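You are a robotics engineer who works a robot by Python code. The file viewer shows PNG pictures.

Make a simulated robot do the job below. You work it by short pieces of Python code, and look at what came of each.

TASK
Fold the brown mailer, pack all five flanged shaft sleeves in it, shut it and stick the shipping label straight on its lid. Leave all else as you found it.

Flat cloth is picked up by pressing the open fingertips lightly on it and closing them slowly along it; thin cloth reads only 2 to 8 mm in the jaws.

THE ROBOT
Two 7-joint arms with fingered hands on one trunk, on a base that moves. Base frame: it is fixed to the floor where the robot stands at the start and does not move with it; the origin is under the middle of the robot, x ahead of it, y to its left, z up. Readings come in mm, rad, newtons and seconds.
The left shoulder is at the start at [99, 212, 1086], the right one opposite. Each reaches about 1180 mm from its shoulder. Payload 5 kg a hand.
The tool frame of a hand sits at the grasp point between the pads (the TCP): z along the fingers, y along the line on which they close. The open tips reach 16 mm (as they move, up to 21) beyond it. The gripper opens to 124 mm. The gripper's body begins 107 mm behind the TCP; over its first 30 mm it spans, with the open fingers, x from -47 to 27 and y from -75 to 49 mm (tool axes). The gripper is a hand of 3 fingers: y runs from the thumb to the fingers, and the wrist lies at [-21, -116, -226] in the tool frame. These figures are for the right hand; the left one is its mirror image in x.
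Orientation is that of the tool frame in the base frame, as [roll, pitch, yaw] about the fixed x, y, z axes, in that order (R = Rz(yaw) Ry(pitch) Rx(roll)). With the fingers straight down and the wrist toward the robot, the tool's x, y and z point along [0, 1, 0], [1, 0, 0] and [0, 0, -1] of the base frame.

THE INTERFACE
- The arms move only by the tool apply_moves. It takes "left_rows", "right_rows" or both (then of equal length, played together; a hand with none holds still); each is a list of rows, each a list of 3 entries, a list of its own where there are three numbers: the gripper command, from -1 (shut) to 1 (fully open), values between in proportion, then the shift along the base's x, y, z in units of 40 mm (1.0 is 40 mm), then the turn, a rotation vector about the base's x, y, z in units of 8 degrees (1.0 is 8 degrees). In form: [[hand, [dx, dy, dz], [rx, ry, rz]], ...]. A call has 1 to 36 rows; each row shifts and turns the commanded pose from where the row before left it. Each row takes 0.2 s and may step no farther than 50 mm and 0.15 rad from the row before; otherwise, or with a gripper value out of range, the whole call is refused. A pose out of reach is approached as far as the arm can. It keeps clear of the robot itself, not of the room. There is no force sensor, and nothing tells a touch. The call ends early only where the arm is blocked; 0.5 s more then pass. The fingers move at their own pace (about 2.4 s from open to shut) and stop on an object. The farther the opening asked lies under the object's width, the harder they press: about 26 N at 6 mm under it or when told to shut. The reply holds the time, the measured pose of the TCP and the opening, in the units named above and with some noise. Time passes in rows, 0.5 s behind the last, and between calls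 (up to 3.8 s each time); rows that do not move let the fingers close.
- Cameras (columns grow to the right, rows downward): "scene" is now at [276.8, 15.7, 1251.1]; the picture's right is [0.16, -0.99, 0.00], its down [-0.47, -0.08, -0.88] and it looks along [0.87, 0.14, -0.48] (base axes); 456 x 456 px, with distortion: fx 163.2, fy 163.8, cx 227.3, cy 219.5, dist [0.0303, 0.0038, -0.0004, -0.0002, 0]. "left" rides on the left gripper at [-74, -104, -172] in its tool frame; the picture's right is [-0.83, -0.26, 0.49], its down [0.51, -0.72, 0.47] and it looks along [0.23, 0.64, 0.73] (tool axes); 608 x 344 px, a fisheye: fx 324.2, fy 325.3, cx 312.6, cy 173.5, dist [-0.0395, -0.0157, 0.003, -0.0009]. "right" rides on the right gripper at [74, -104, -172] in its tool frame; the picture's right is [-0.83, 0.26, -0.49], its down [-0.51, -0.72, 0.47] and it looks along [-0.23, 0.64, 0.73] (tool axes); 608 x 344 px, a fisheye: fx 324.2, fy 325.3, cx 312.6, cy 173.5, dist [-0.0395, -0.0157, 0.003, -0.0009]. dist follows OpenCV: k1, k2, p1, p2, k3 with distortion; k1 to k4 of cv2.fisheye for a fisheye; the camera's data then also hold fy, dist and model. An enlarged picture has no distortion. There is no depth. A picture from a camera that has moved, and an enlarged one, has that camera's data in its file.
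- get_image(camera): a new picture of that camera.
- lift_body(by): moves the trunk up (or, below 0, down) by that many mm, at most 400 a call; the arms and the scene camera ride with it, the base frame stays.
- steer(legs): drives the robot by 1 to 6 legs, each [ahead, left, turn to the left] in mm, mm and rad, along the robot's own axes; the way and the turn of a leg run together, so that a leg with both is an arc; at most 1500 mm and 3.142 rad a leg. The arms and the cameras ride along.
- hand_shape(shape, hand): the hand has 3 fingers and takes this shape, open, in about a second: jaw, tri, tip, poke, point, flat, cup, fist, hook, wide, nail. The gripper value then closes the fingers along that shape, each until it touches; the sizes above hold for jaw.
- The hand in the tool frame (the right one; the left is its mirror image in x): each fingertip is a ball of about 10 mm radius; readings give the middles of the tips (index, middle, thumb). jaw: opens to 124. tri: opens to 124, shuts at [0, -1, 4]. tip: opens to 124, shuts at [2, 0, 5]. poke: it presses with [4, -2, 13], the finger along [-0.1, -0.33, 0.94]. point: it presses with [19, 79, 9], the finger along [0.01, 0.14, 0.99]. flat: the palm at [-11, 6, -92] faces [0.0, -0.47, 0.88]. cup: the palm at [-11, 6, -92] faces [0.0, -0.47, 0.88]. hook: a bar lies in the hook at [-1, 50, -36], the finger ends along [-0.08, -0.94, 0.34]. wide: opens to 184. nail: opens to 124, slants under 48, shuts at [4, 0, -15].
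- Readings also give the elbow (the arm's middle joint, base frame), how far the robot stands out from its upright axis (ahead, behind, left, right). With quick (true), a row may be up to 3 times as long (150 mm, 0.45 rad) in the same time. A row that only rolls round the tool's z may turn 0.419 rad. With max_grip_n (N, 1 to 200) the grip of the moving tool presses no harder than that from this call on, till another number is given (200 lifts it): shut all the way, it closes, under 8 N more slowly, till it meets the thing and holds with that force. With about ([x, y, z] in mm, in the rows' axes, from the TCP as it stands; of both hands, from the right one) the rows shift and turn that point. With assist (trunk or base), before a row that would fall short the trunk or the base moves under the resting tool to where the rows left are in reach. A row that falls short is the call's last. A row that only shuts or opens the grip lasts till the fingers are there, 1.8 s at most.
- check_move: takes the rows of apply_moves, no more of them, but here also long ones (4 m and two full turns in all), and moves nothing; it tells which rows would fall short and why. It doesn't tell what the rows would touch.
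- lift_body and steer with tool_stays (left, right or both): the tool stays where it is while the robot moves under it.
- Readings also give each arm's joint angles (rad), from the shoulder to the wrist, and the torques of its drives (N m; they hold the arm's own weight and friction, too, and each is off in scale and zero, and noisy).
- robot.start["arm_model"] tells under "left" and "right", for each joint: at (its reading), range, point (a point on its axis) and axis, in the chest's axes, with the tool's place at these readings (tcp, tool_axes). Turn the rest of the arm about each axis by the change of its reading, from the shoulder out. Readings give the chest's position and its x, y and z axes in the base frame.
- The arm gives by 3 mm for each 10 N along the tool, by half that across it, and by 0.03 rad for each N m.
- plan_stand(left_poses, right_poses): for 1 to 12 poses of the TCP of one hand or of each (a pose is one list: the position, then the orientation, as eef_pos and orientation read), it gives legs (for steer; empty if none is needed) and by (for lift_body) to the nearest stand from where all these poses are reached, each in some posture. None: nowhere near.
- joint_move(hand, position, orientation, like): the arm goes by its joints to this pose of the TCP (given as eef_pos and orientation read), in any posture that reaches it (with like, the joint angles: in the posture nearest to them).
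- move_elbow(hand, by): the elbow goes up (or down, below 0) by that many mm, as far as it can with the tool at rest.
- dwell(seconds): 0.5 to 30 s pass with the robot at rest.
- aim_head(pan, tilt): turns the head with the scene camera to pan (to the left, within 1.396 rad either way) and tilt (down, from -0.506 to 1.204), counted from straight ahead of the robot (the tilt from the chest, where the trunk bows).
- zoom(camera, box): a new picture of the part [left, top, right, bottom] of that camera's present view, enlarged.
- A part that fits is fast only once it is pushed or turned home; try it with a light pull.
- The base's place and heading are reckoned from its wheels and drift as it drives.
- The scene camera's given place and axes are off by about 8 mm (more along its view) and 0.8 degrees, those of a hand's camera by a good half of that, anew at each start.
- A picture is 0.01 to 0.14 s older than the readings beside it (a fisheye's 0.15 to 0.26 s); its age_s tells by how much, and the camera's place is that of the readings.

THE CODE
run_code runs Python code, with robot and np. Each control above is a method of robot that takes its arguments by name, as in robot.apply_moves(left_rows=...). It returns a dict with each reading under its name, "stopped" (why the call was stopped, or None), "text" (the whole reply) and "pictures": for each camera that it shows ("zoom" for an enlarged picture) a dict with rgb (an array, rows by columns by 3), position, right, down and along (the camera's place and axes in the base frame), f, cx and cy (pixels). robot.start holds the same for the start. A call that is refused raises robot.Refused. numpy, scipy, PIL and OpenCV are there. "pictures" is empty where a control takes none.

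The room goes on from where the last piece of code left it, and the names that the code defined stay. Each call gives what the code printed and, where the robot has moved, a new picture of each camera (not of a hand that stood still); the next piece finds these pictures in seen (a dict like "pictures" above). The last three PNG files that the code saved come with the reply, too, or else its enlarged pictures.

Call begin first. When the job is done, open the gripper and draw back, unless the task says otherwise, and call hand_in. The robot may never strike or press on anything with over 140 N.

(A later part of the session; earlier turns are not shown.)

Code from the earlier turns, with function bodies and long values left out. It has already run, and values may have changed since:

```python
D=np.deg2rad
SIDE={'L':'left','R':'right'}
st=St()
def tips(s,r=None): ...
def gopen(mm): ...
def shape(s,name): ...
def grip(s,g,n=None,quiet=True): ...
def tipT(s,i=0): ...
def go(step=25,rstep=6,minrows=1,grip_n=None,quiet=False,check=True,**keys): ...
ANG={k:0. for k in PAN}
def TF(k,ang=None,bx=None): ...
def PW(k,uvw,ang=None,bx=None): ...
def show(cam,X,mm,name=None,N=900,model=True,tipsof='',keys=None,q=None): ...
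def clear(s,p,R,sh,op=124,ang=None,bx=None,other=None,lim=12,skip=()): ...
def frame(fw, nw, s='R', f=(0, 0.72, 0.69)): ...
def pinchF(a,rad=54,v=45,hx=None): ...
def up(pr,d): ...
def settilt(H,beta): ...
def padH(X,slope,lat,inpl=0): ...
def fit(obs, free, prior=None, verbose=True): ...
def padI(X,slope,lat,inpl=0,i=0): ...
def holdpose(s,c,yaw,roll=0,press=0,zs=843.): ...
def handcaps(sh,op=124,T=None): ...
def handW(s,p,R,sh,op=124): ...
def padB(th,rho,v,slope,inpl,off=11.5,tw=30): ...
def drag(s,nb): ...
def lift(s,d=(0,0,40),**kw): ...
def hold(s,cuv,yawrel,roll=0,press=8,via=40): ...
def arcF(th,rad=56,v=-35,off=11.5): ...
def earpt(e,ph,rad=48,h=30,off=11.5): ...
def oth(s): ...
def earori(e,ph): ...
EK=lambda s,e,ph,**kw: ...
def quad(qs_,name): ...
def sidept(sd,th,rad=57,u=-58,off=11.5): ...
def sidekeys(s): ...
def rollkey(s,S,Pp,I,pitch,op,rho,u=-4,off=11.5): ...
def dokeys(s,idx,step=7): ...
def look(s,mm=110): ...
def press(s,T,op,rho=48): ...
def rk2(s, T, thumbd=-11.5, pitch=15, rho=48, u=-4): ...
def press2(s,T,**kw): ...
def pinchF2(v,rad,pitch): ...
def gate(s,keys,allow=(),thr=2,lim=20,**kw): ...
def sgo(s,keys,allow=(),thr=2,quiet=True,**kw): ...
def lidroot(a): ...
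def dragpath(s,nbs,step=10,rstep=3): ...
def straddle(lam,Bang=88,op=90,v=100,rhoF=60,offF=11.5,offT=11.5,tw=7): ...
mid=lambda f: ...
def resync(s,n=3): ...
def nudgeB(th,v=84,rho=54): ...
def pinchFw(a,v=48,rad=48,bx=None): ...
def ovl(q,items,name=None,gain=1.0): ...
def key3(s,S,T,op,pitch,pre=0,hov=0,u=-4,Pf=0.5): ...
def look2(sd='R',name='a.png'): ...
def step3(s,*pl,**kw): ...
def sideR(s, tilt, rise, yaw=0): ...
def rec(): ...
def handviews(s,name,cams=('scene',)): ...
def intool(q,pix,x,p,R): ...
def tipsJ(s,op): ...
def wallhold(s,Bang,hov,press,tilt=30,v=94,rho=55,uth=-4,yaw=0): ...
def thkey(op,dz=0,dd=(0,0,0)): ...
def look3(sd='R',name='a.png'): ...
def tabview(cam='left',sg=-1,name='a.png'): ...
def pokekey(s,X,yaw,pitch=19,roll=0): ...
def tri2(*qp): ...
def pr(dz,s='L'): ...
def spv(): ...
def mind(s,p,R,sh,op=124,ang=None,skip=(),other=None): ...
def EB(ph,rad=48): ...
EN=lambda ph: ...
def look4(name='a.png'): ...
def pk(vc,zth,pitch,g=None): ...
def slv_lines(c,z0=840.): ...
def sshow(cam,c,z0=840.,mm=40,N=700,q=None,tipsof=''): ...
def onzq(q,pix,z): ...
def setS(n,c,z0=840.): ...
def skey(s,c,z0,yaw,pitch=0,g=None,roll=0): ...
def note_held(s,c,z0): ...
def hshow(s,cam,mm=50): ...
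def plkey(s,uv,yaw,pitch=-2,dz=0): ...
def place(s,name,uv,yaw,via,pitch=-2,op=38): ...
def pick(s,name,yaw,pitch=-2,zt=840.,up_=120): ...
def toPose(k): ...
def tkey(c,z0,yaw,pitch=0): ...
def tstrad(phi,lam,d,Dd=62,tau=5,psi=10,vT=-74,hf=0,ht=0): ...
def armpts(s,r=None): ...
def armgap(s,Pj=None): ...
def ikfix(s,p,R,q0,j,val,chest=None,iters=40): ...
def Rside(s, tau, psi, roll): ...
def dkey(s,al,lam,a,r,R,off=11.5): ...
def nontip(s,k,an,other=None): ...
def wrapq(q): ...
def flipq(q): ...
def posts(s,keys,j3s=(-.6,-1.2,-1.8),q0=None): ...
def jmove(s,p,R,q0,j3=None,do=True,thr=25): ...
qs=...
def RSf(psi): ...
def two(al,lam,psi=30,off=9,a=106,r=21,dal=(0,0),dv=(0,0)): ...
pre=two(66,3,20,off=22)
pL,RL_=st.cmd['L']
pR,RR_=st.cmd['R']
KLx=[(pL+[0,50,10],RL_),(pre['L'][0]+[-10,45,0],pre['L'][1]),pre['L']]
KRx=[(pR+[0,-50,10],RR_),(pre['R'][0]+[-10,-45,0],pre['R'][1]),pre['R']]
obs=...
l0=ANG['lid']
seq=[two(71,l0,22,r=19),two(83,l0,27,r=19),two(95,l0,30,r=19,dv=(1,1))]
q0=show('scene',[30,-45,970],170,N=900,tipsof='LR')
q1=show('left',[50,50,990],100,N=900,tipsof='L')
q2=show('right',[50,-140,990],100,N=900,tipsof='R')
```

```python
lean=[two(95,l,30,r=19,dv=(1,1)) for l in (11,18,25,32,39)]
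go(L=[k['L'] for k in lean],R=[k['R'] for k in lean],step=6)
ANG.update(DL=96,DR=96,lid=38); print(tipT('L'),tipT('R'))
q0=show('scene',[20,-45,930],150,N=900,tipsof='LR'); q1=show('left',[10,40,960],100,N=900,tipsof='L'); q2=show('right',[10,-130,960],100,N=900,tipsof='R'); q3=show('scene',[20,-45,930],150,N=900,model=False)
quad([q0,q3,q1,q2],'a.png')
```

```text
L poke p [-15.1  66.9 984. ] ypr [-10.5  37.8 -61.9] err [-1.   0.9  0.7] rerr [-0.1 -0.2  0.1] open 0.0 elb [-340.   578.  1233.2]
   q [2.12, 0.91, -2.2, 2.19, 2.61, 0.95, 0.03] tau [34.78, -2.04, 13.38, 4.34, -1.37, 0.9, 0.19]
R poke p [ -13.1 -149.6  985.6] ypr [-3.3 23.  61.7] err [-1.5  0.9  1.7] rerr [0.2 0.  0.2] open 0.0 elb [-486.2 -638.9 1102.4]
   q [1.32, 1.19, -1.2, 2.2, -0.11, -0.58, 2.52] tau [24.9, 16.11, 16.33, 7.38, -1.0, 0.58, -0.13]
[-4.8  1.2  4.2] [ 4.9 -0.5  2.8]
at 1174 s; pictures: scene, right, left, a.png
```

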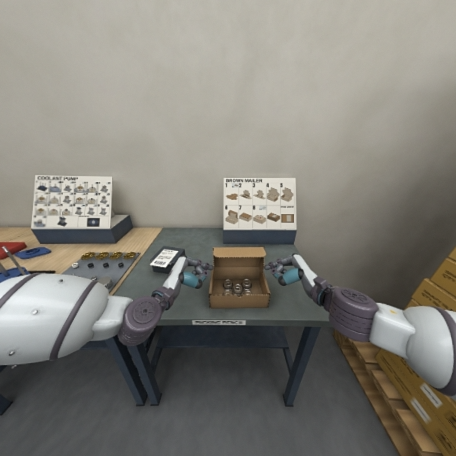

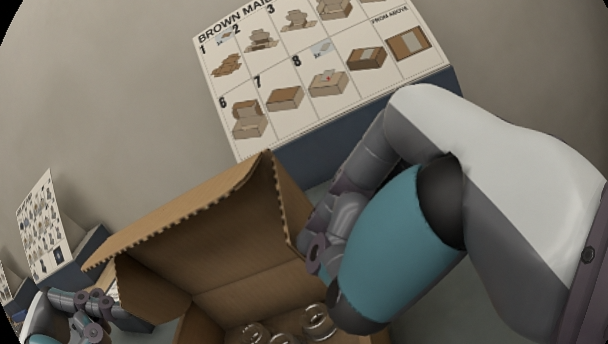

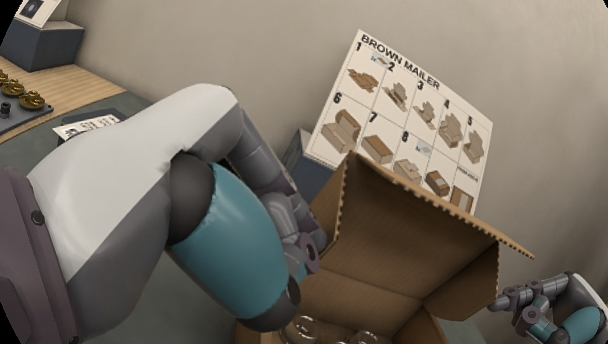

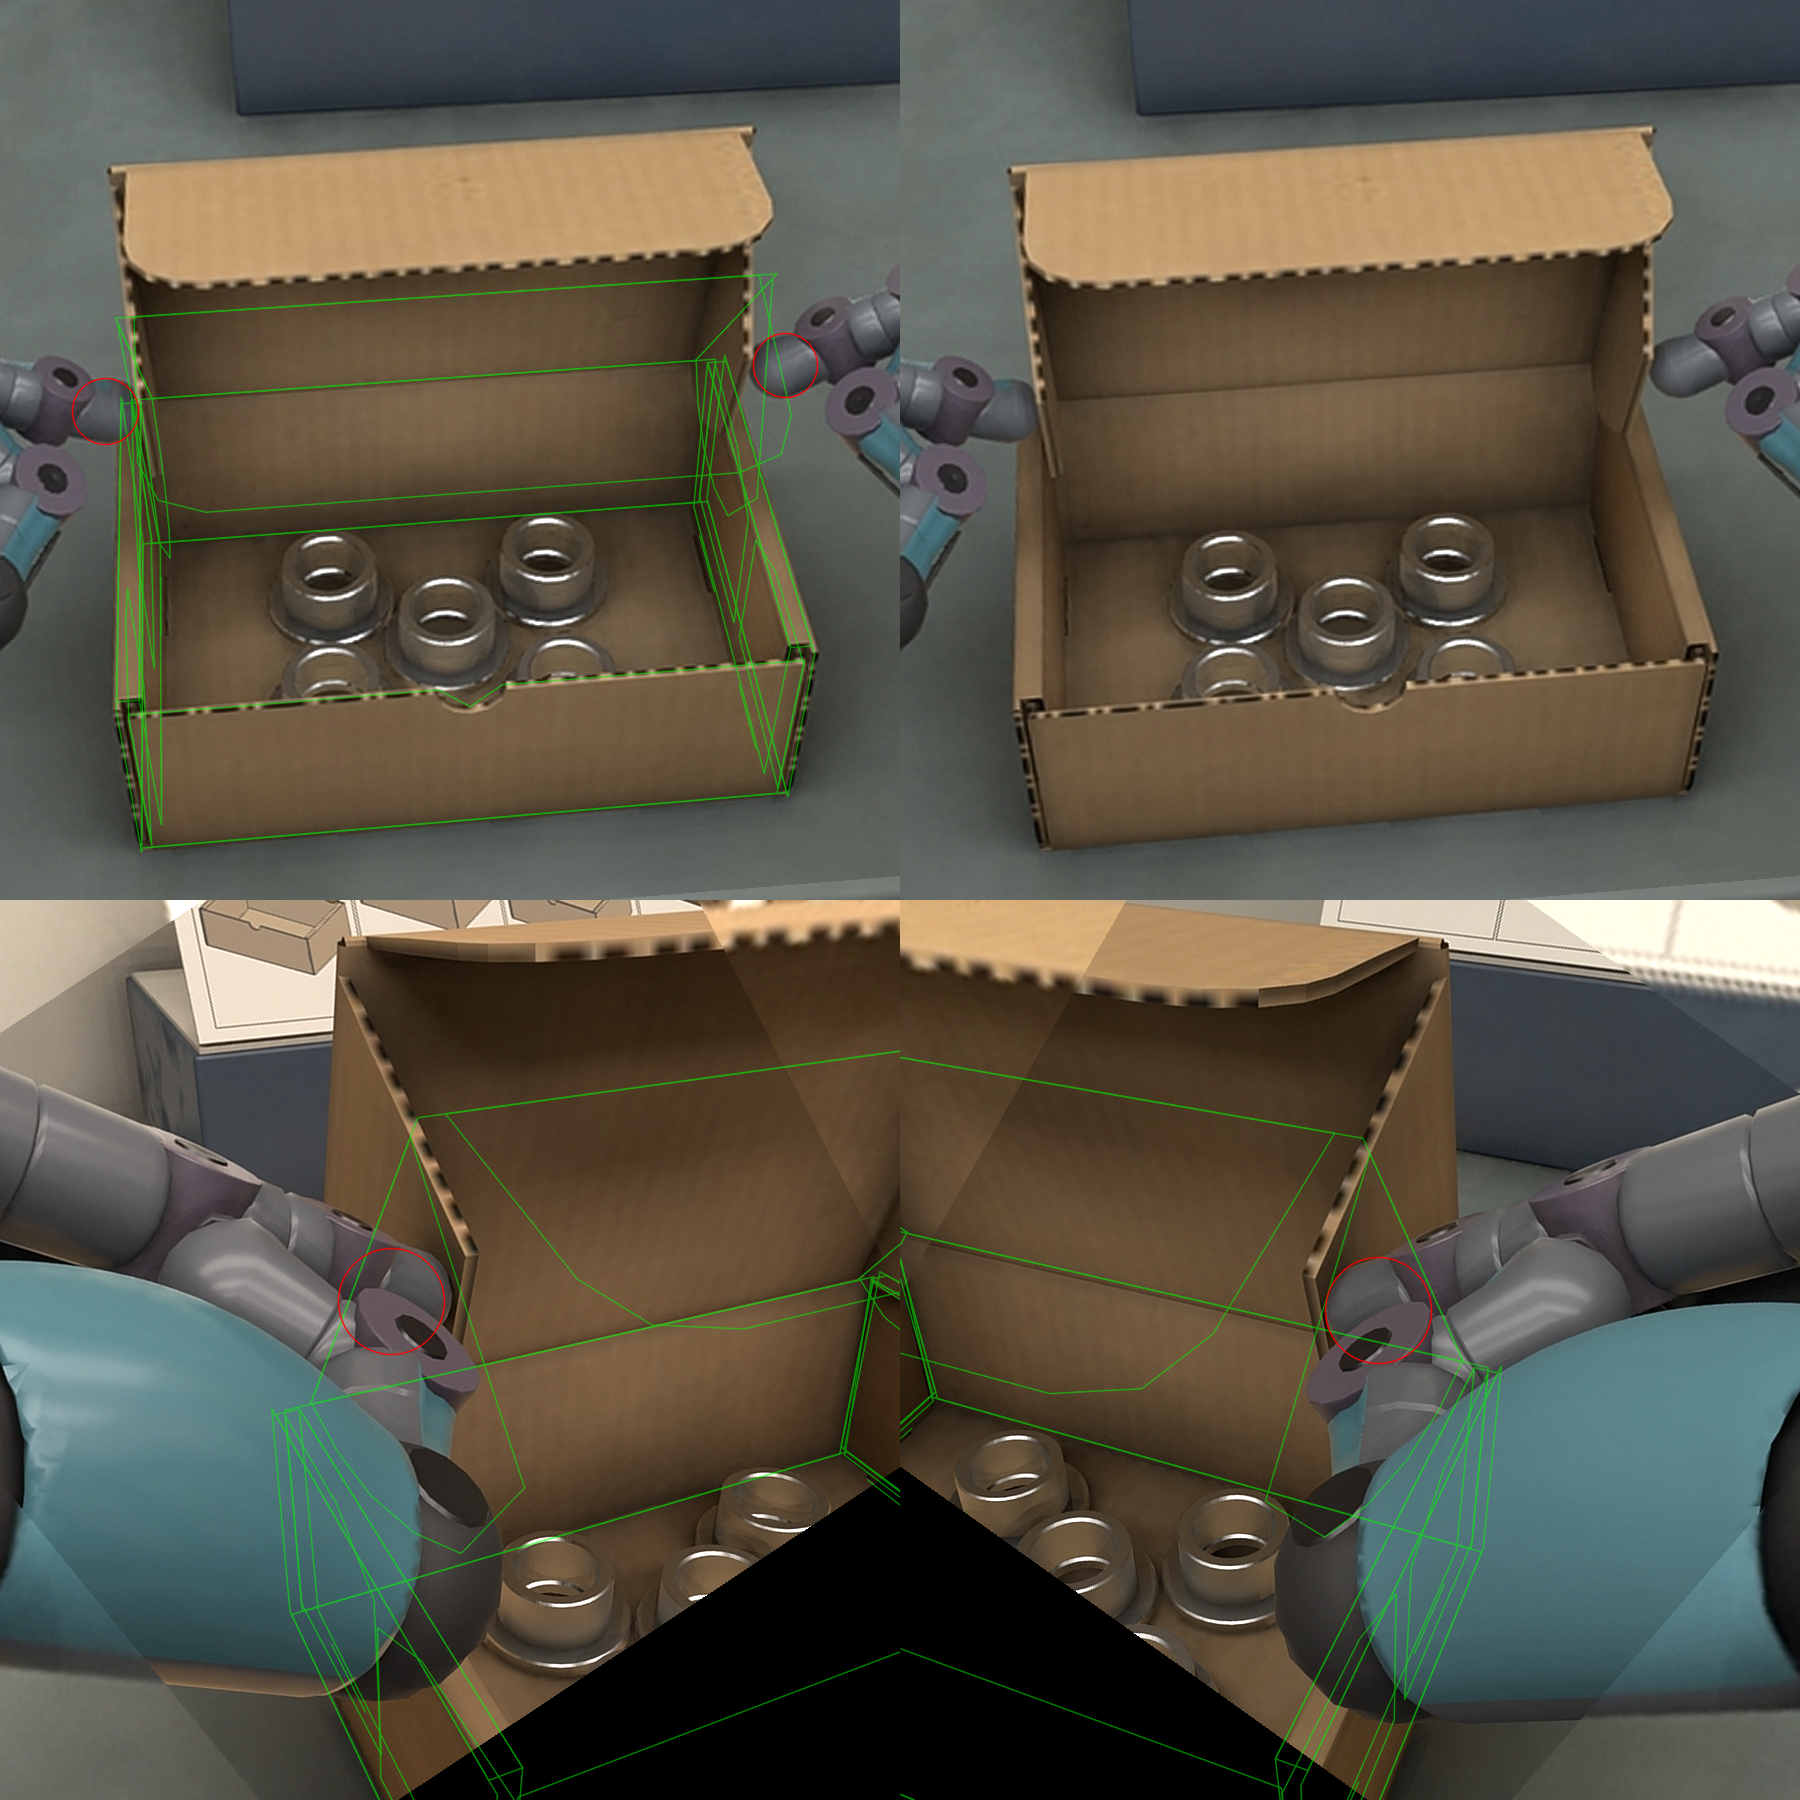

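```python
qs_old=qs
obs=[(q0,'lid',(276.2,97.3),(110,169)),(q0,'lid',(276.2,-97.3),(754,129)),(q0,'T',(344,0),(450,270)),(q1,'DL',(247.7,160.7),(470,356)),(q2,'DR',(247.7,-160.7),(410,376)),(q0,'DR',(202.5,-160.7),(727,430)),(q0,'DL',(202.5,160.7),(157,476)),(q1,'lid',(276.2,97.3),(341,43)),(q2,'lid',(276.2,-97.3),(545,44))]
fit(obs,['lid','DL','DR','T'])
for s in 'LR':
    Rk,t=TF('D'+s); print(s,(tips(s)[0]-t)@Rk)
cl=PW('base',(50,99,75)); cr=PW('base',(50,-99,75))
qs=[show('right',cl,28,N=900,model=False),show('left',cr,28,N=900,model=False),show('right',cl,28,N=900,keys=['DL','PL','B']),show('left',cr,28,N=900,keys=['DR','PR','B'])]
for q in qs: q['ov']=np.clip((q['ov']/255.)**0.7*1.3*255,0,255).astype('uint8')
quad(qs,'a.png')
```

```text
{'lid': 17.6, 'DL': 95.1, 'DR': 96.4, 'T': 66.1} res [0.5 0.3 2.5 0.3 0.9 0.8 1.  2.1 0.6]
L [236.  155.4 -12. ]
R [ 238.2 -157.2  -12. ]
at 1174 s; pictures: a.png
```

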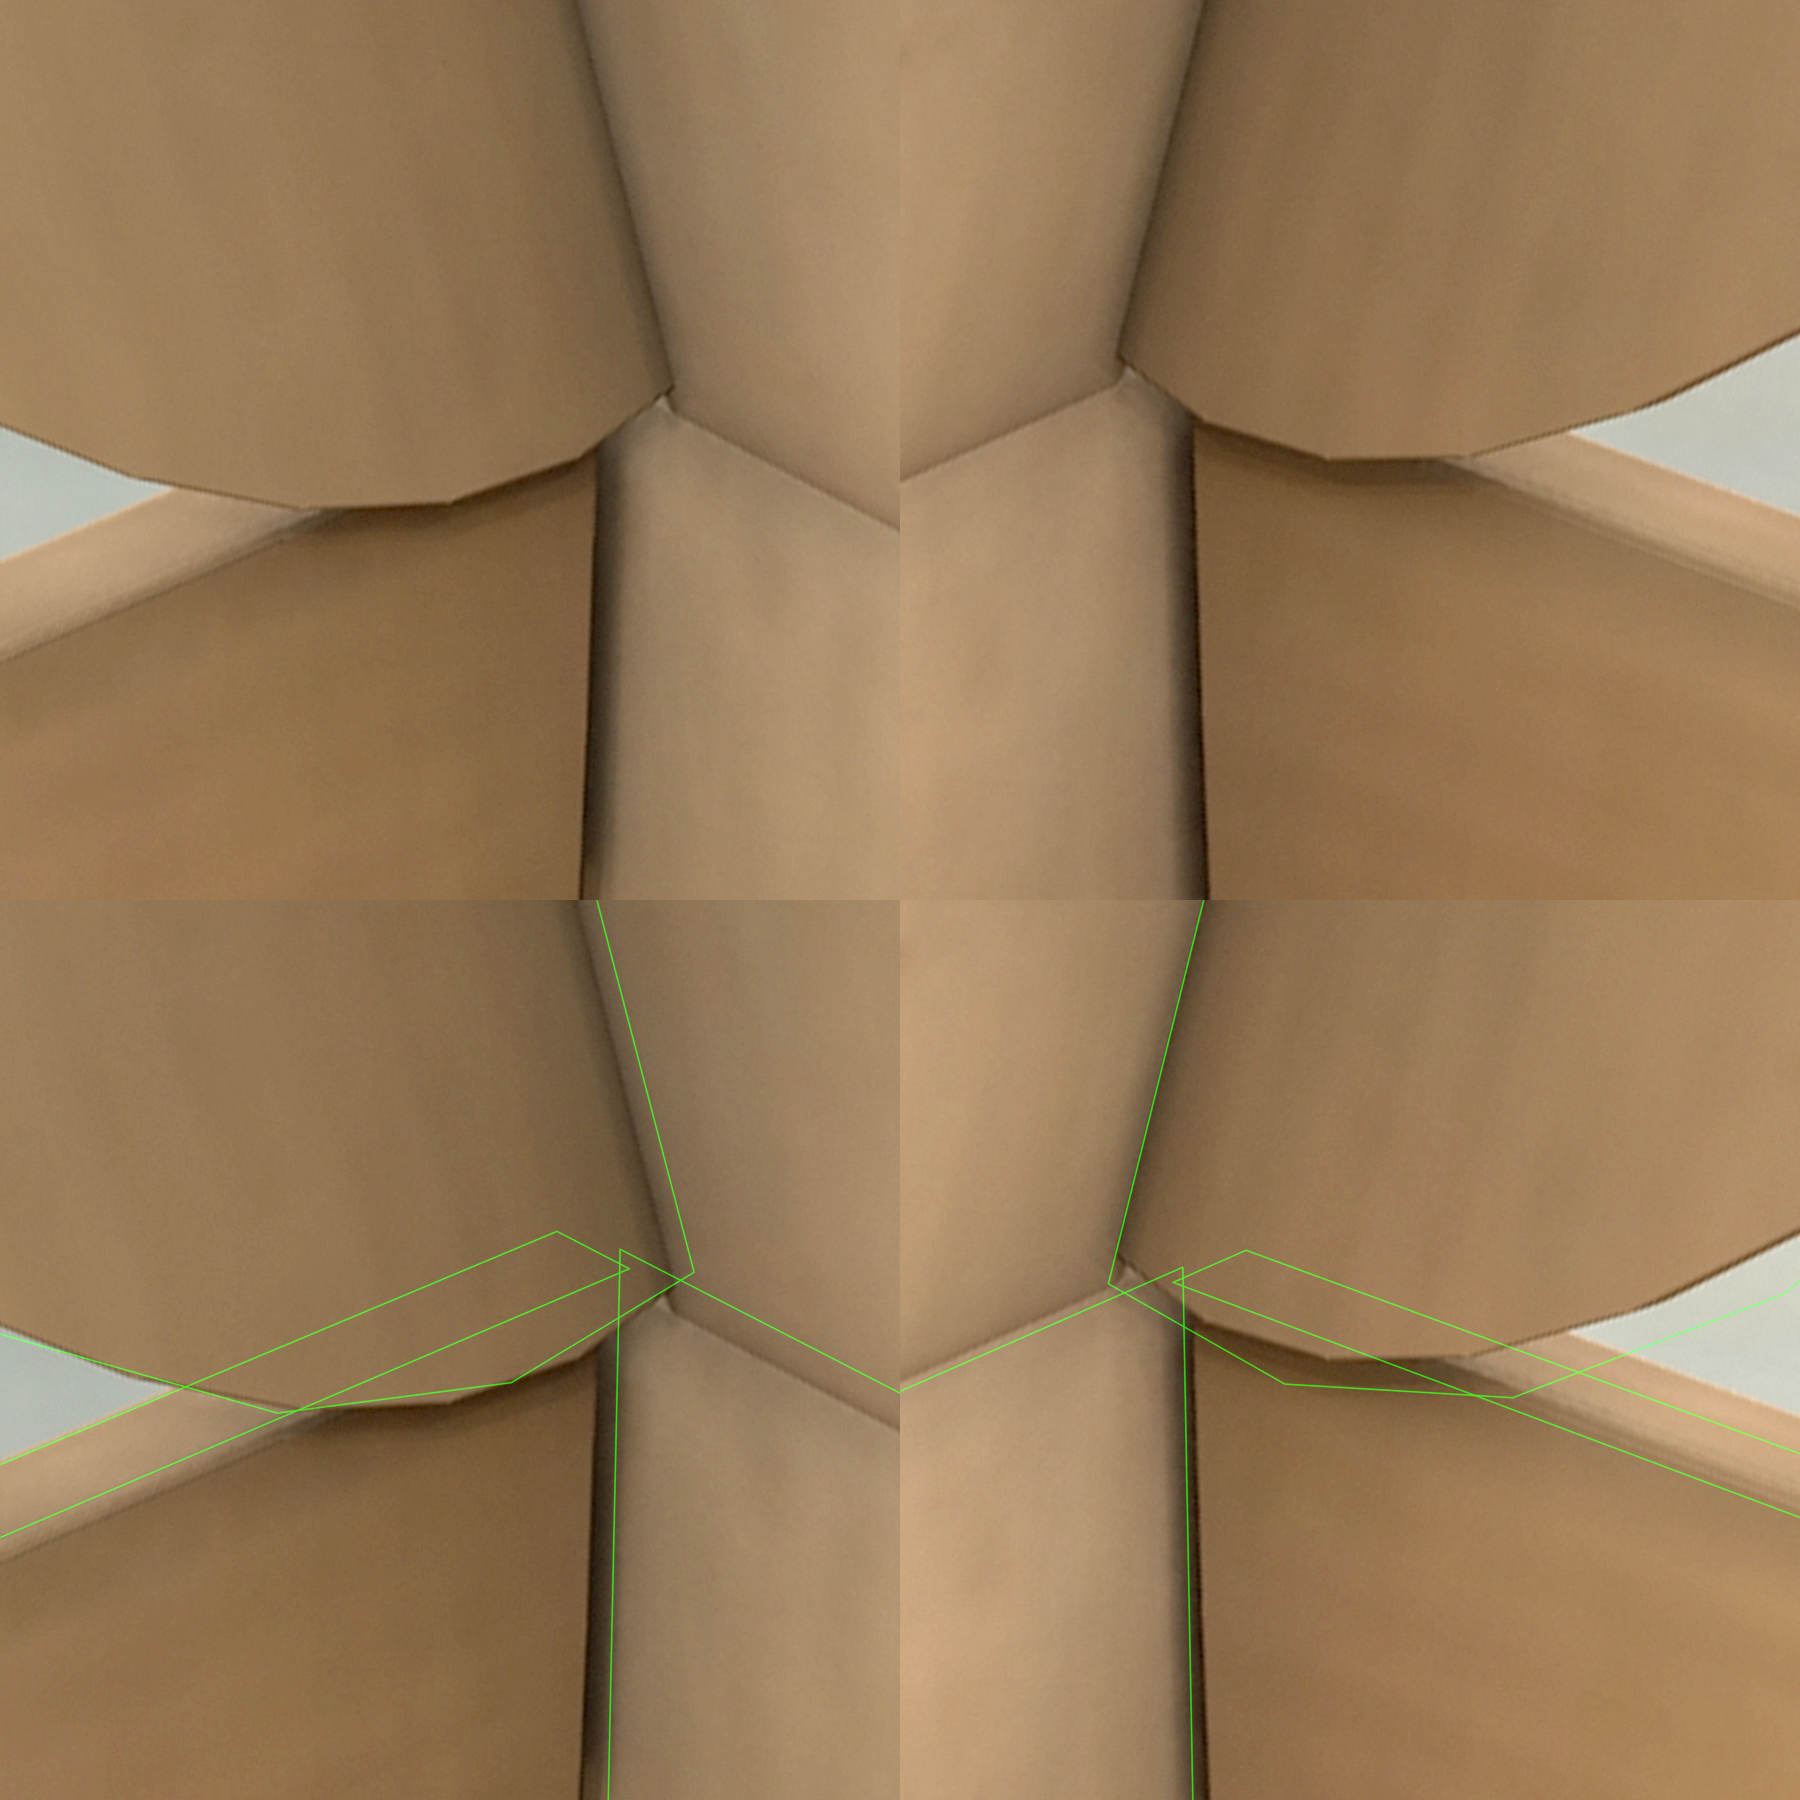

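```python
pL,RL_=st.cmd['L']; pR,RR_=st.cmd['R']
go(L=[(pL+[0,10,0],RL_),(pL+[-5,60,15],RL_)],R=[(pR+[0,-10,0],RR_),(pR+[-5,-60,15],RR_)],step=8,quiet=True)
ANG.update(lid=5,DL=75,DR=75)
def corner(s,lam,al=93,at_=104,rt=33,ai=112,vi=83,tau=25,ot=9.5,oi=11,dv=0):
    sg=1 if s=='L' else -1; an=dict(ANG,lid=lam); an['D'+s]=al; Rl,_=TF('lid',an)
    Xt=PW('D'+s,(142+at_,sg*(97.3+rt),-ot),an); Xi=PW('lid',(142+ai,sg*vi,-oi),an)
    d=np.linalg.norm(Xi-Xt); y=(Xi-Xt)/d; z=-sg*Rl[:,1]*np.cos(D(tau))-Rl[:,0]*np.sin(D(tau)); z=z-y*(z@y); z/=np.linalg.norm(z); R=np.c_[np.cross(y,z),y,z]
    return ((Xt+Xi)/2-R@[0,-1.,4.5]+sg*dv*Rl[:,1],R),an,d-20
for s in 'LR':
    for lam in (5,25,45,58):
        k,an,op=corner(s,lam); print(s,lam,round(op),np.round(k[0]),clear(s,*k,'tip',op,an,lim=22))
    k,an,op=corner(s,5,dv=12); print('  approach',clear(s,*k,'tip',op,lim=22))
    posts(s,[corner(s,lam)[0] for lam in (5,30,58)],j3s=(-1.0,-1.5),q0=[1.5,1.,-1.3,1.6,0.1,.7,2.])
q0=show('scene',[30,-45,970],170,N=900,tipsof='LR'); q1=show('left',[50,0,970],130,N=900,tipsof='L')
quad([q0,q1],'a.png')
```

```text
L 5 30 [  54.   56. 1024.] DL/th2:-2 lid/ix2:-1 T/ix2:10
L 25 30 [  18.   55. 1011.] DL/th2:-2 lid/ix2:-1 T/ix2:10
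L 45 30 [-12.  55. 987.] DL/th2:-2 lid/ix2:-1 T/ix2:10
L 58 30 [-26.  55. 966.] DL/th2:-2 lid/ix2:-1 T/ix2:10 PL/th2:16 SL/th2:16 IL/th2:16 eFL/th2:19
  approach lid/ix2:-1 DL/th2:-1 T/ix2:10
  L -1.0 [1.5 0.8 1.6| -1.0 0.7 -3.1] e1053 g129 [1.4 0.9 1.8| -0.9 0.4 2.7] e1039 g128 [1.2 0.9 1.9| -0.2 0.4 1.5] e1012 g92
  L -1.5 [1.8 0.9 1.6| -0.5 0.5 2.9] e1153 g129 [1.7 1.0 1.8| -0.2 0.3 2.1] e1137 g128 [1.6 1.0 1.9| 0.6 0.4 0.8] e1103 g92
R 5 30 [  57. -139. 1024.] DR/th2:-2 lid/ix2:-1 T/ix2:10
R 25 30 [  20. -139. 1011.] DR/th2:-2 lid/ix2:-1 T/ix2:10
R 45 30 [ -10. -140.  987.] DR/th2:-2 lid/ix2:-1 T/ix2:10
R 58 30 [ -24. -140.  966.] DR/th2:-2 lid/ix2:-1 T/ix2:10 PR/th2:16 SR/th2:16 IR/th2:16 eFR/th2:20
  approach lid/ix2:-1 DR/th2:-1 T/ix2:10
  R -1.0 [1.5 0.9 1.5| -0.8 0.8 3.0] e1076 g166 [1.4 1.0 1.7| -0.6 0.6 2.4] e1072 g151 [1.2 1.1 1.8| -0.1 0.6 1.4] e1054 g92
  R -1.5 [1.8 1.0 1.5| -0.4 0.7 2.7] e1162 g199 [1.7 1.1 1.7| -0.1 0.5 2.0] e1152 g166 [1.6 1.1 1.8| 0.4 0.6 1.0] e1127 g92
at 1176 s; pictures: scene, right, left, a.png
```

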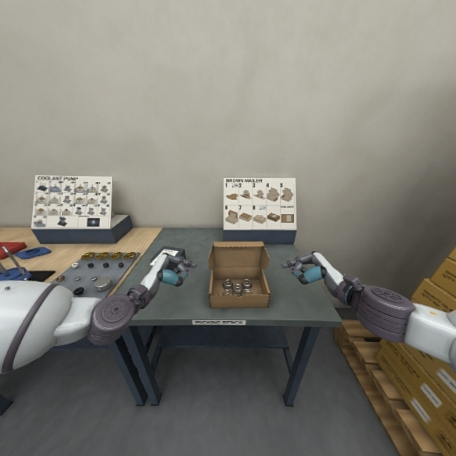

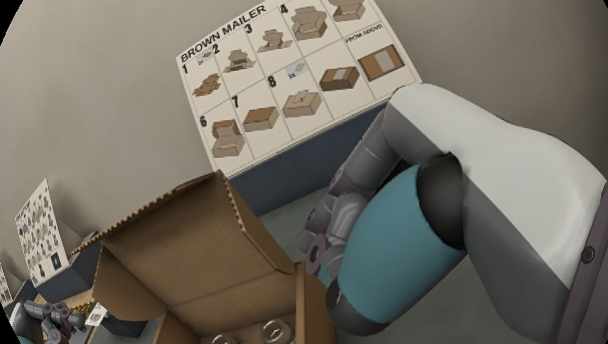

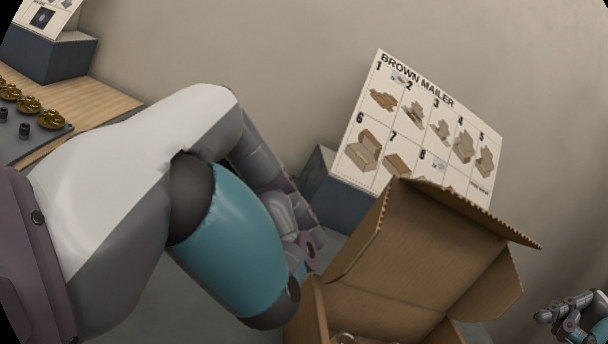

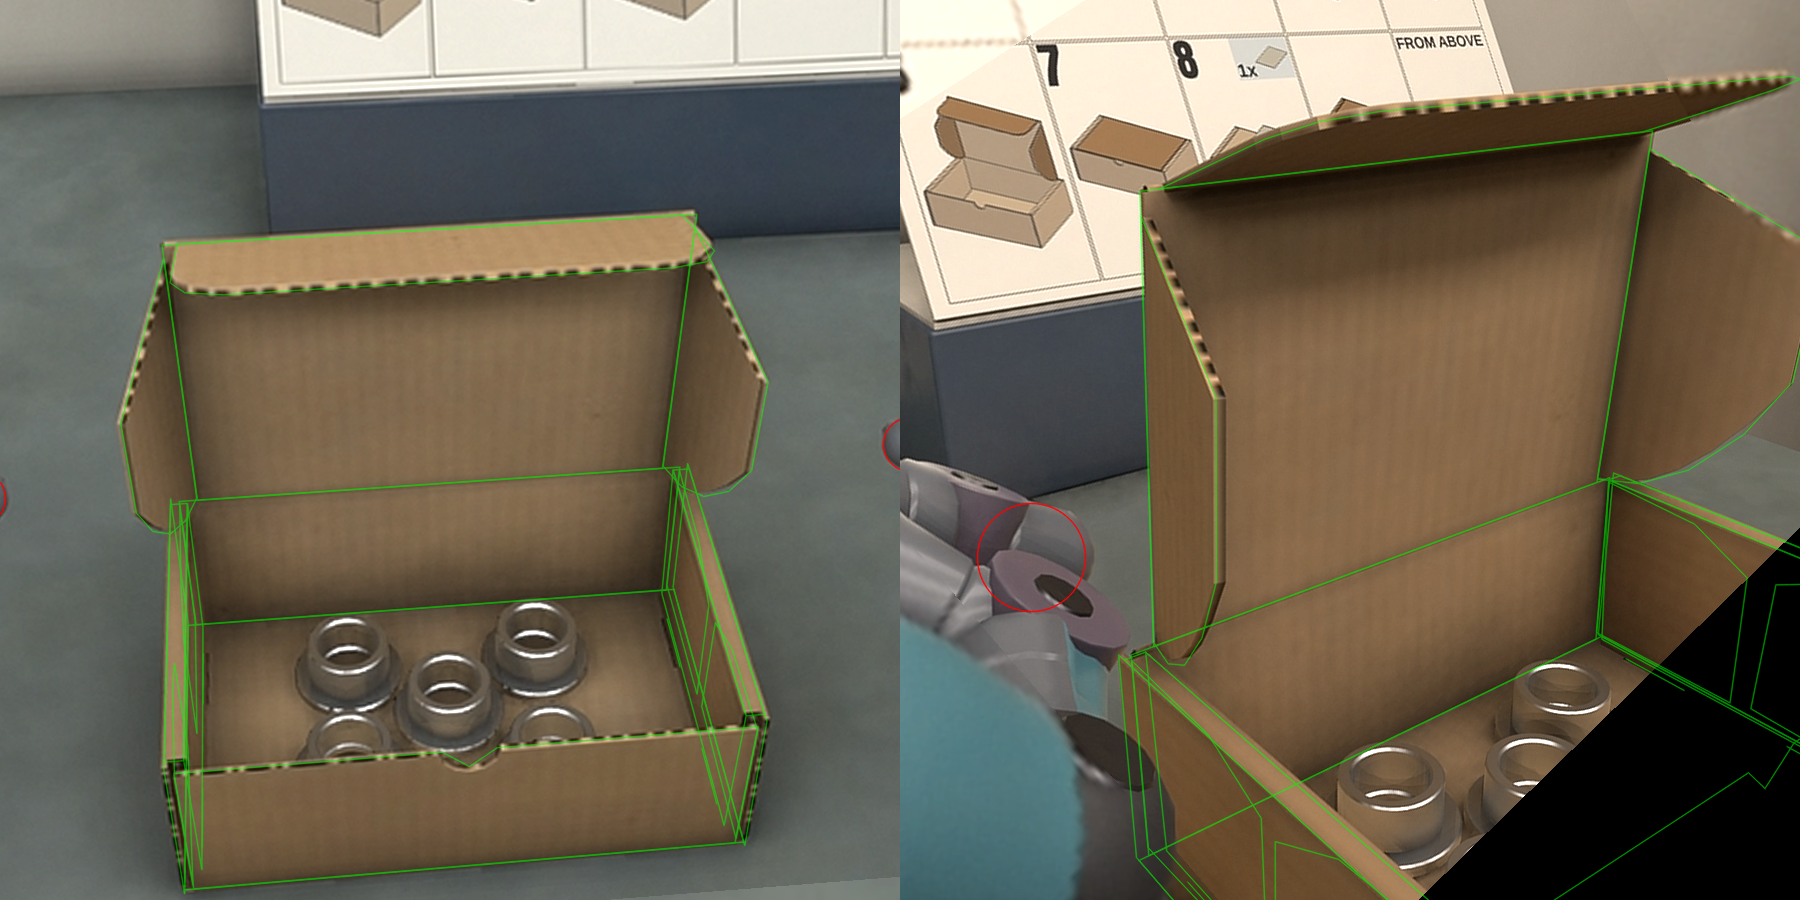

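```python
ANG.update(lid=4.5)
import functools
cornerF=corner
def corner(s,lam,**kw): kw.setdefault('tau',15); return cornerF(s,lam,**kw)
for s in 'LR': posts(s,[corner(s,lam)[0] for lam in (5,30,58)],j3s=(-1.3,-1.6),q0=[1.5,1.,-1.3,1.6,0.1,.7,2.])
pL,RL_=st.cmd['L']; pR,RR_=st.cmd['R']
KLx=[(np.array([-10,210,1100.]),RL_)]; KRx=[(np.array([-10,-300,1100.]),RR_)]
gate('L',KLx); gate('R',KRx); go(L=KLx,R=KRx,step=25,quiet=True)
for s in 'LR': shape(s,'jaw'); shape(s,'tip'); grip(s,gopen(30))
st.last=robot.dwell(seconds=.5)
for s in 'LR': print(st.last[SIDE[s]+'_fingertips'],st.last[SIDE[s]+'_opening'])
for s in 'LR':
    k=corner(s,5,dv=140)[0]; print(jmove(s,k[0]+[0,0,70],k[1],[1.8,1.1,-1.5,1.7,-0.1,.6,2.4]))
```

```text
L -1.3 [1.6 0.8 1.5| -0.5 0.6 2.8] e1098 g90 [1.6 0.9 1.7| -0.2 0.5 2.2] e1087 g91 [1.4 0.9 1.8| 0.1 0.6 1.3] e1063 g81
  L -1.6 [1.8 0.8 1.5| -0.1 0.6 2.6] e1155 g90 [1.8 0.9 1.7| 0.1 0.5 1.9] e1142 g91 [1.7 1.0 1.8| 0.4 0.6 1.1] e1116 g81
  R -1.3 [1.6 0.9 1.4| -0.4 0.8 2.7] e1113 g158 [1.6 1.0 1.6| -0.1 0.7 2.1] e1107 g139 [1.4 1.1 1.7| 0.1 0.8 1.4] e1089 g81
  R -1.6 [1.8 0.9 1.4| -0.1 0.8 2.6] e1162 g167 [1.8 1.0 1.6| 0.1 0.7 1.9] e1154 g139 [1.7 1.1 1.7| 0.3 0.8 1.2] e1133 g81
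L 14 close: 
R 14 close: 
[[-1.2, 24.8, 5.6], [13.2, -4.3, -56.9], [0.6, -26.1, 3.9]] 28.3
[[1.6, 23.9, 5.5], [-13.2, -3.8, -56.9], [0.2, -25.7, 2.7]] 30.4
qf [ 1.9  1.  -1.5  1.5 -0.2  0.8  2.7] 0.0
worst (60, np.float64(0.0), [-10.0, 209.0, 1097.0], [], (255, 'table'))
None
L tip p [  52.2  196.4 1092.3] ypr [-55.1  31.5 -63.9] err [0. 0. 0.] rerr [ 0.  0. -0.] open 28.3 elb [-380.4  605.3 1177.3]
   q [1.86, 1.01, -1.49, 1.46, -0.22, 0.85, 2.72] tau [41.61, 4.92, 17.4, 2.88, 1.38, 0.23, 0.14]
True
qf [ 1.9  1.1 -1.5  1.3 -0.2  1.1  2.7] 0.0
worst (60, np.float64(0.0), [-13.0, -298.0, 1103.0], [], (286, 'table'))
None
R tip p [  59.2 -278.7 1093.2] ypr [56.4 31.5 64.1] err [0. 0. 0.] rerr [ 0.  0. -0.] open 30.4 elb [-391.2 -604.2 1177.3]
   q [1.85, 1.06, -1.48, 1.31, -0.2, 1.06, 2.68] tau [37.25, 7.04, 17.94, 2.08, 1.46, 0.18, 0.03]
True
at 1197 s; pictures: scene, right, left
```

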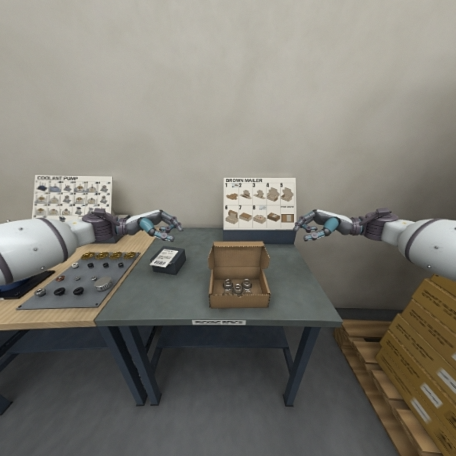

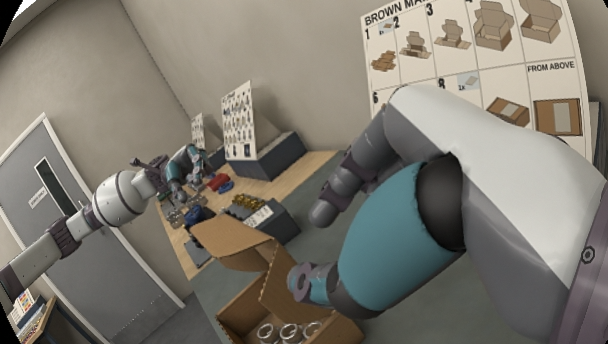

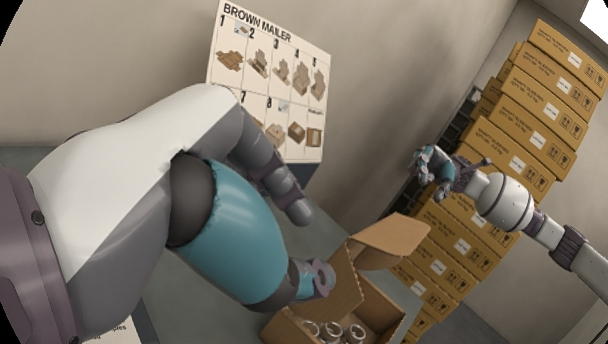

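```python
def both(lam,**kw): return {s:corner(s,lam,**kw)[0] for s in 'LR'}
seq=[both(0.5,dv=70),both(0.5,dv=40),both(0.5,dv=17)]
for s in 'LR': gate(s,[k[s] for k in seq],thr=1)
go(L=[k['L'] for k in seq],R=[k['R'] for k in seq],step=15); print(armgap('L'),armgap('R'))
q0=show('scene',[50,-45,990],170,N=900,tipsof='LR'); q1=show('left',[50,55,1010],70,N=900,tipsof='L'); q2=show('right',[50,-140,1010],70,N=900,tipsof='R')
quad([q0,q0,q1,q2],'a.png')
```

```text
L 16 close: DL/th2:6@15 lid/ix2:7@15 T/ix2:18@15
R 16 close: DR/th2:5@15 lid/ix2:8@15 T/ix2:19@15
L tip p [  64.1   72.9 1025. ] ypr [-49.2  25.2 -67.6] err [ 1.4 -0.2  0.7] rerr [-0.1 -0.1 -0. ] open 28.3 elb [-324.   552.1 1143.8]
   q [1.8, 0.85, -1.53, 1.48, -0.23, 0.67, 2.75] tau [43.7, 5.18, 16.82, 4.19, 1.01, 0.38, 0.08]
R tip p [  65.1 -155.9 1024.1] ypr [50.4 24.8 67.7] err [-0.6 -0.1 -0.2] rerr [0.1 0.  0.1] open 30.4 elb [-347.9 -569.5 1149.3]
   q [1.78, 0.93, -1.51, 1.38, -0.22, 0.86, 2.71] tau [39.89, 7.31, 19.65, 2.87, 1.33, 0.22, -0.22]
(89, 'label') (168, 'table')
at 1200 s; pictures: scene, right, left, a.png
```

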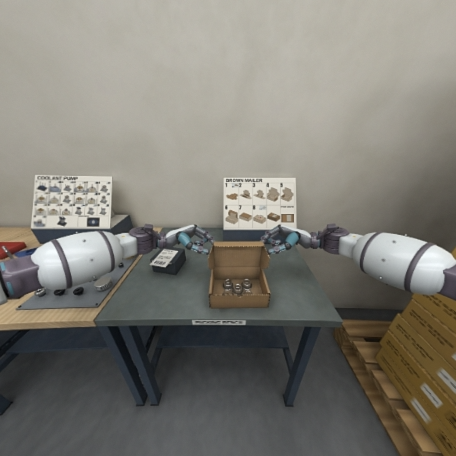

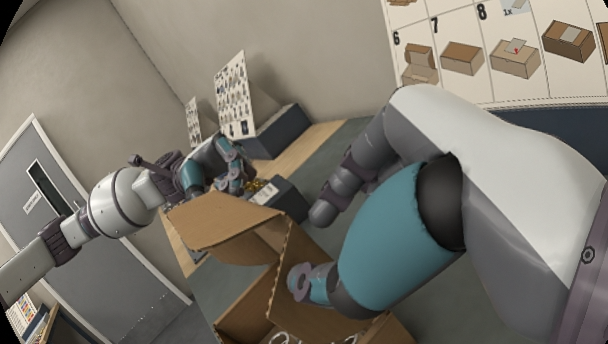

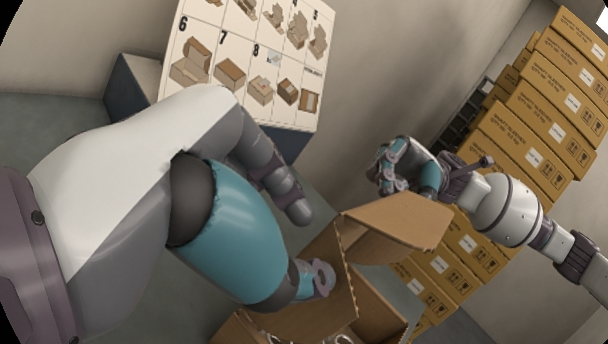

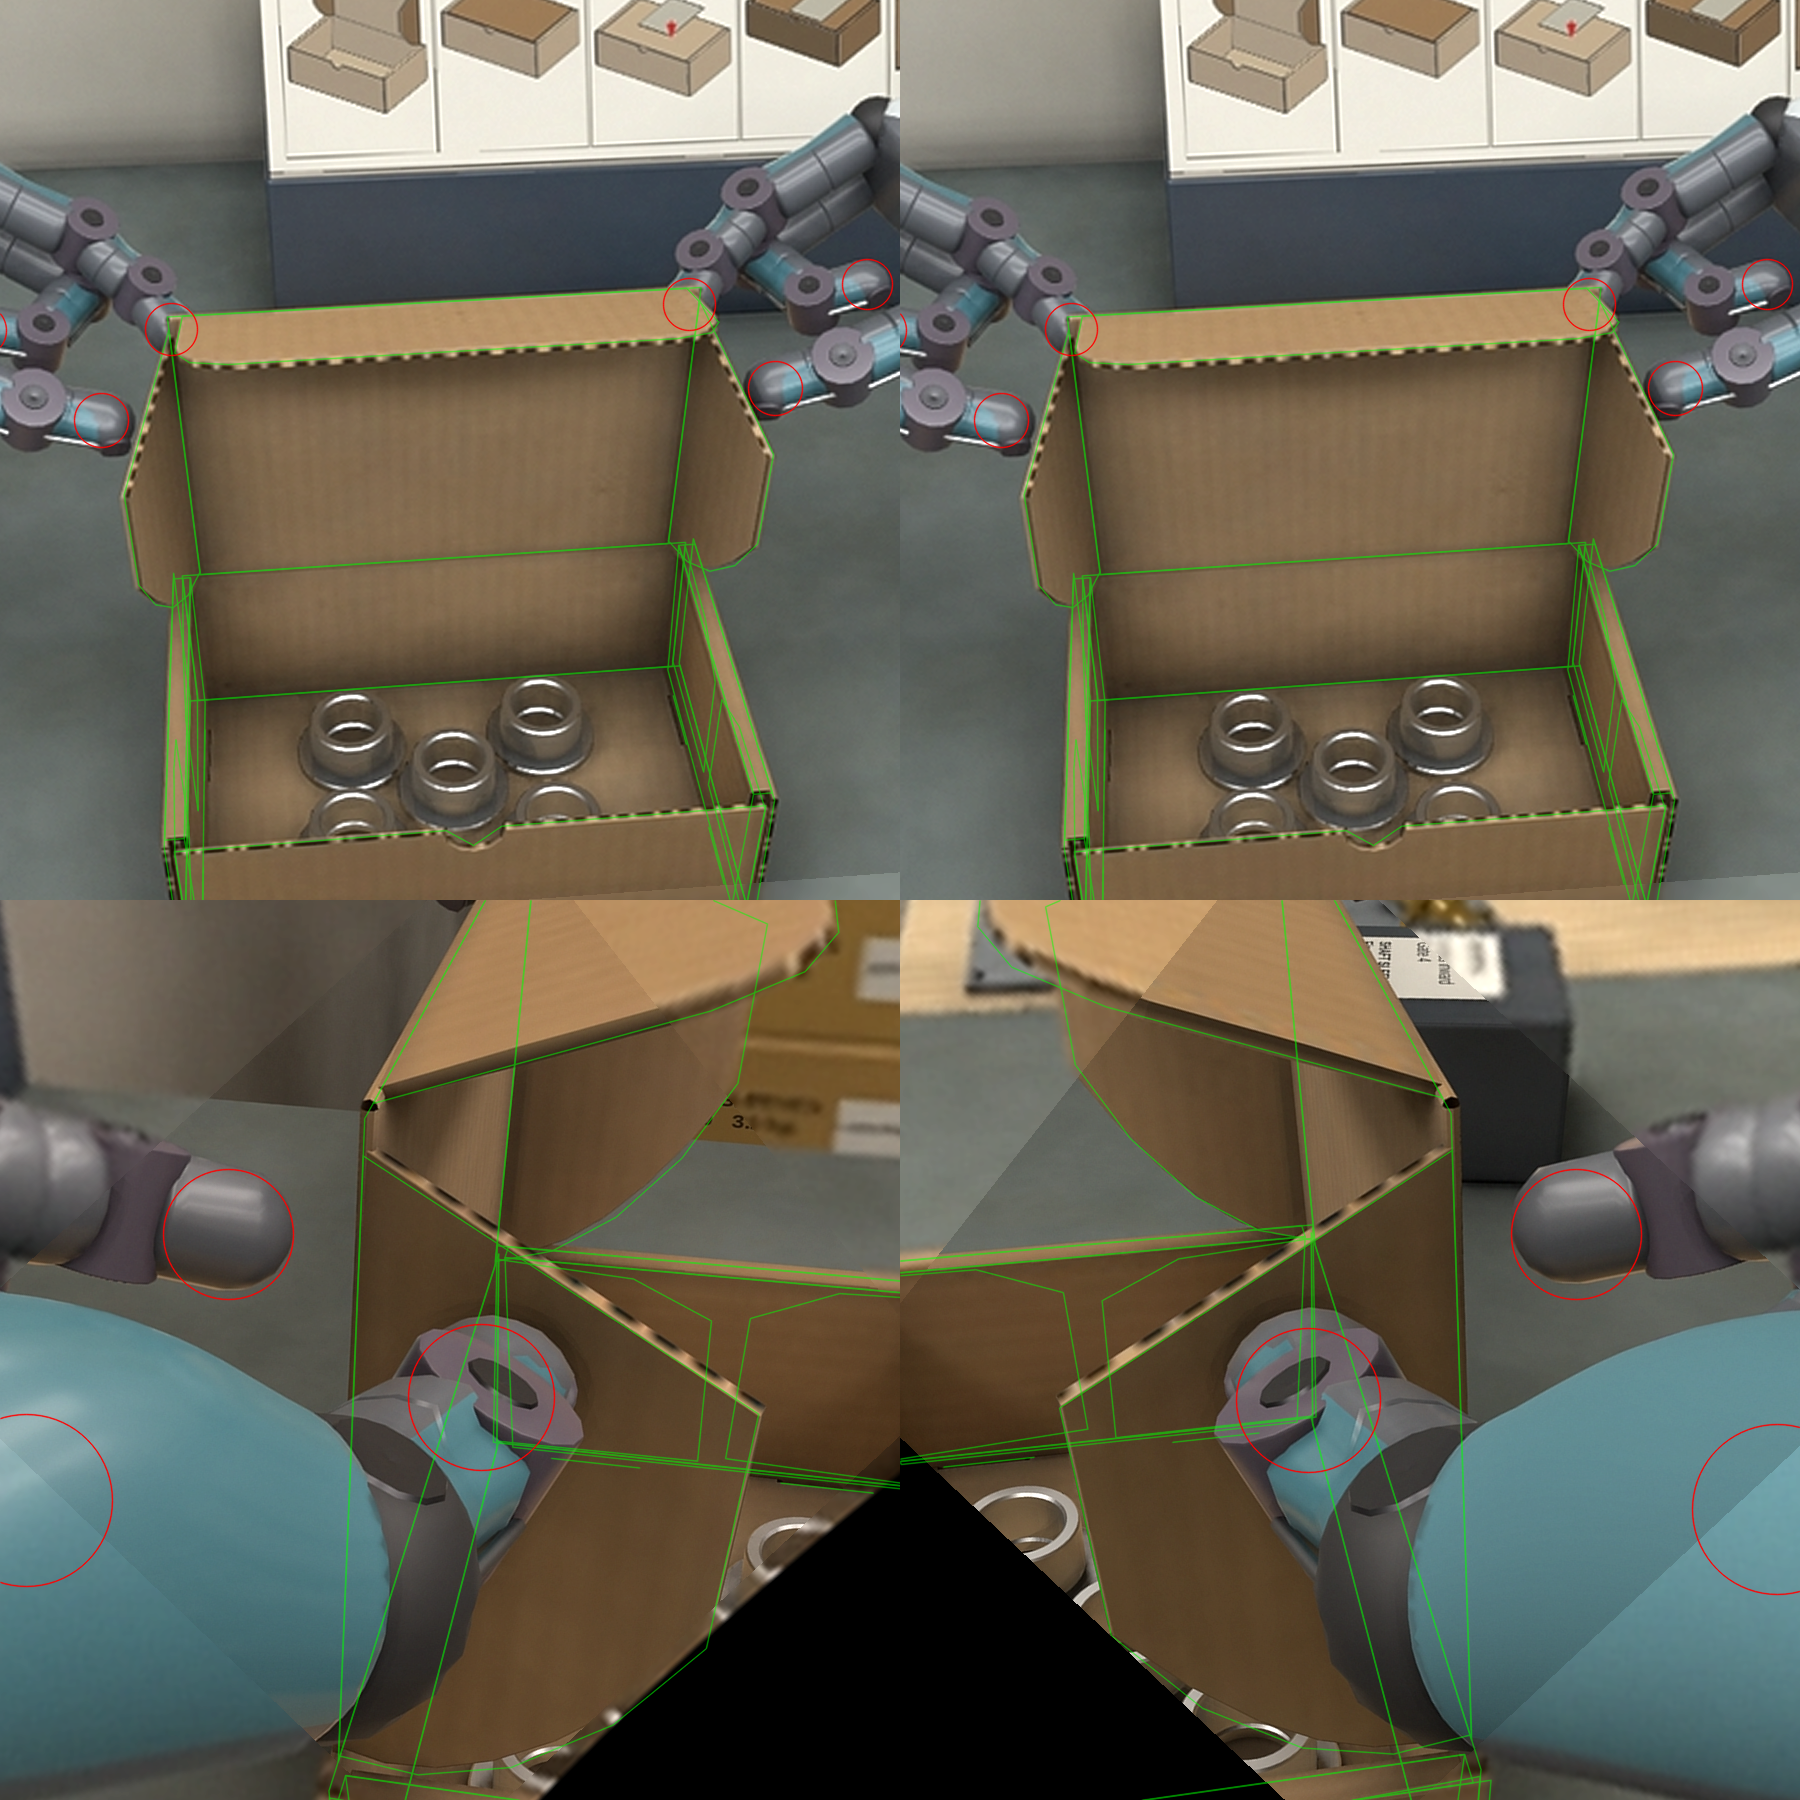

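```python
seq=[both(1,dv=12),both(3,dv=2),both(8,dv=2),both(14,dv=2)]
go(L=[k['L'] for k in seq],R=[k['R'] for k in seq],step=5,rstep=3)
ANG.update(DL=92,DR=92,lid=14)
q0=show('scene',[40,-45,970],170,N=900,tipsof='LR'); q1=show('left',[30,55,1000],70,N=900,tipsof='L'); q2=show('right',[30,-140,1000],70,N=900,tipsof='R')
quad([q0,q0,q1,q2],'a.png')
```

```text
L tip p [  39.    57.6 1021.3] ypr [-62.2  40.1 -56.1] err [ 1.4 -0.2  2.1] rerr [0.2 0.  0.2] open 29.3 elb [-346.1  564.2 1121.8]
   q [1.71, 0.88, -1.43, 1.59, -0.26, 0.57, 2.52] tau [41.97, 4.76, 17.37, 5.26, 1.09, 0.48, 0.17]
R tip p [  37.8 -142.4 1020.2] ypr [64.4 40.5 55.8] err [-2.4 -1.3  1. ] rerr [-0.2 -0.4  0.1] open 31.3 elb [-372.7 -582.8 1134.4]
   q [1.69, 0.98, -1.41, 1.51, -0.21, 0.77, 2.46] tau [36.65, 9.23, 19.88, 4.2, 1.14, 0.17, -0.11]
at 1202 s; pictures: scene, right, left, a.png
```

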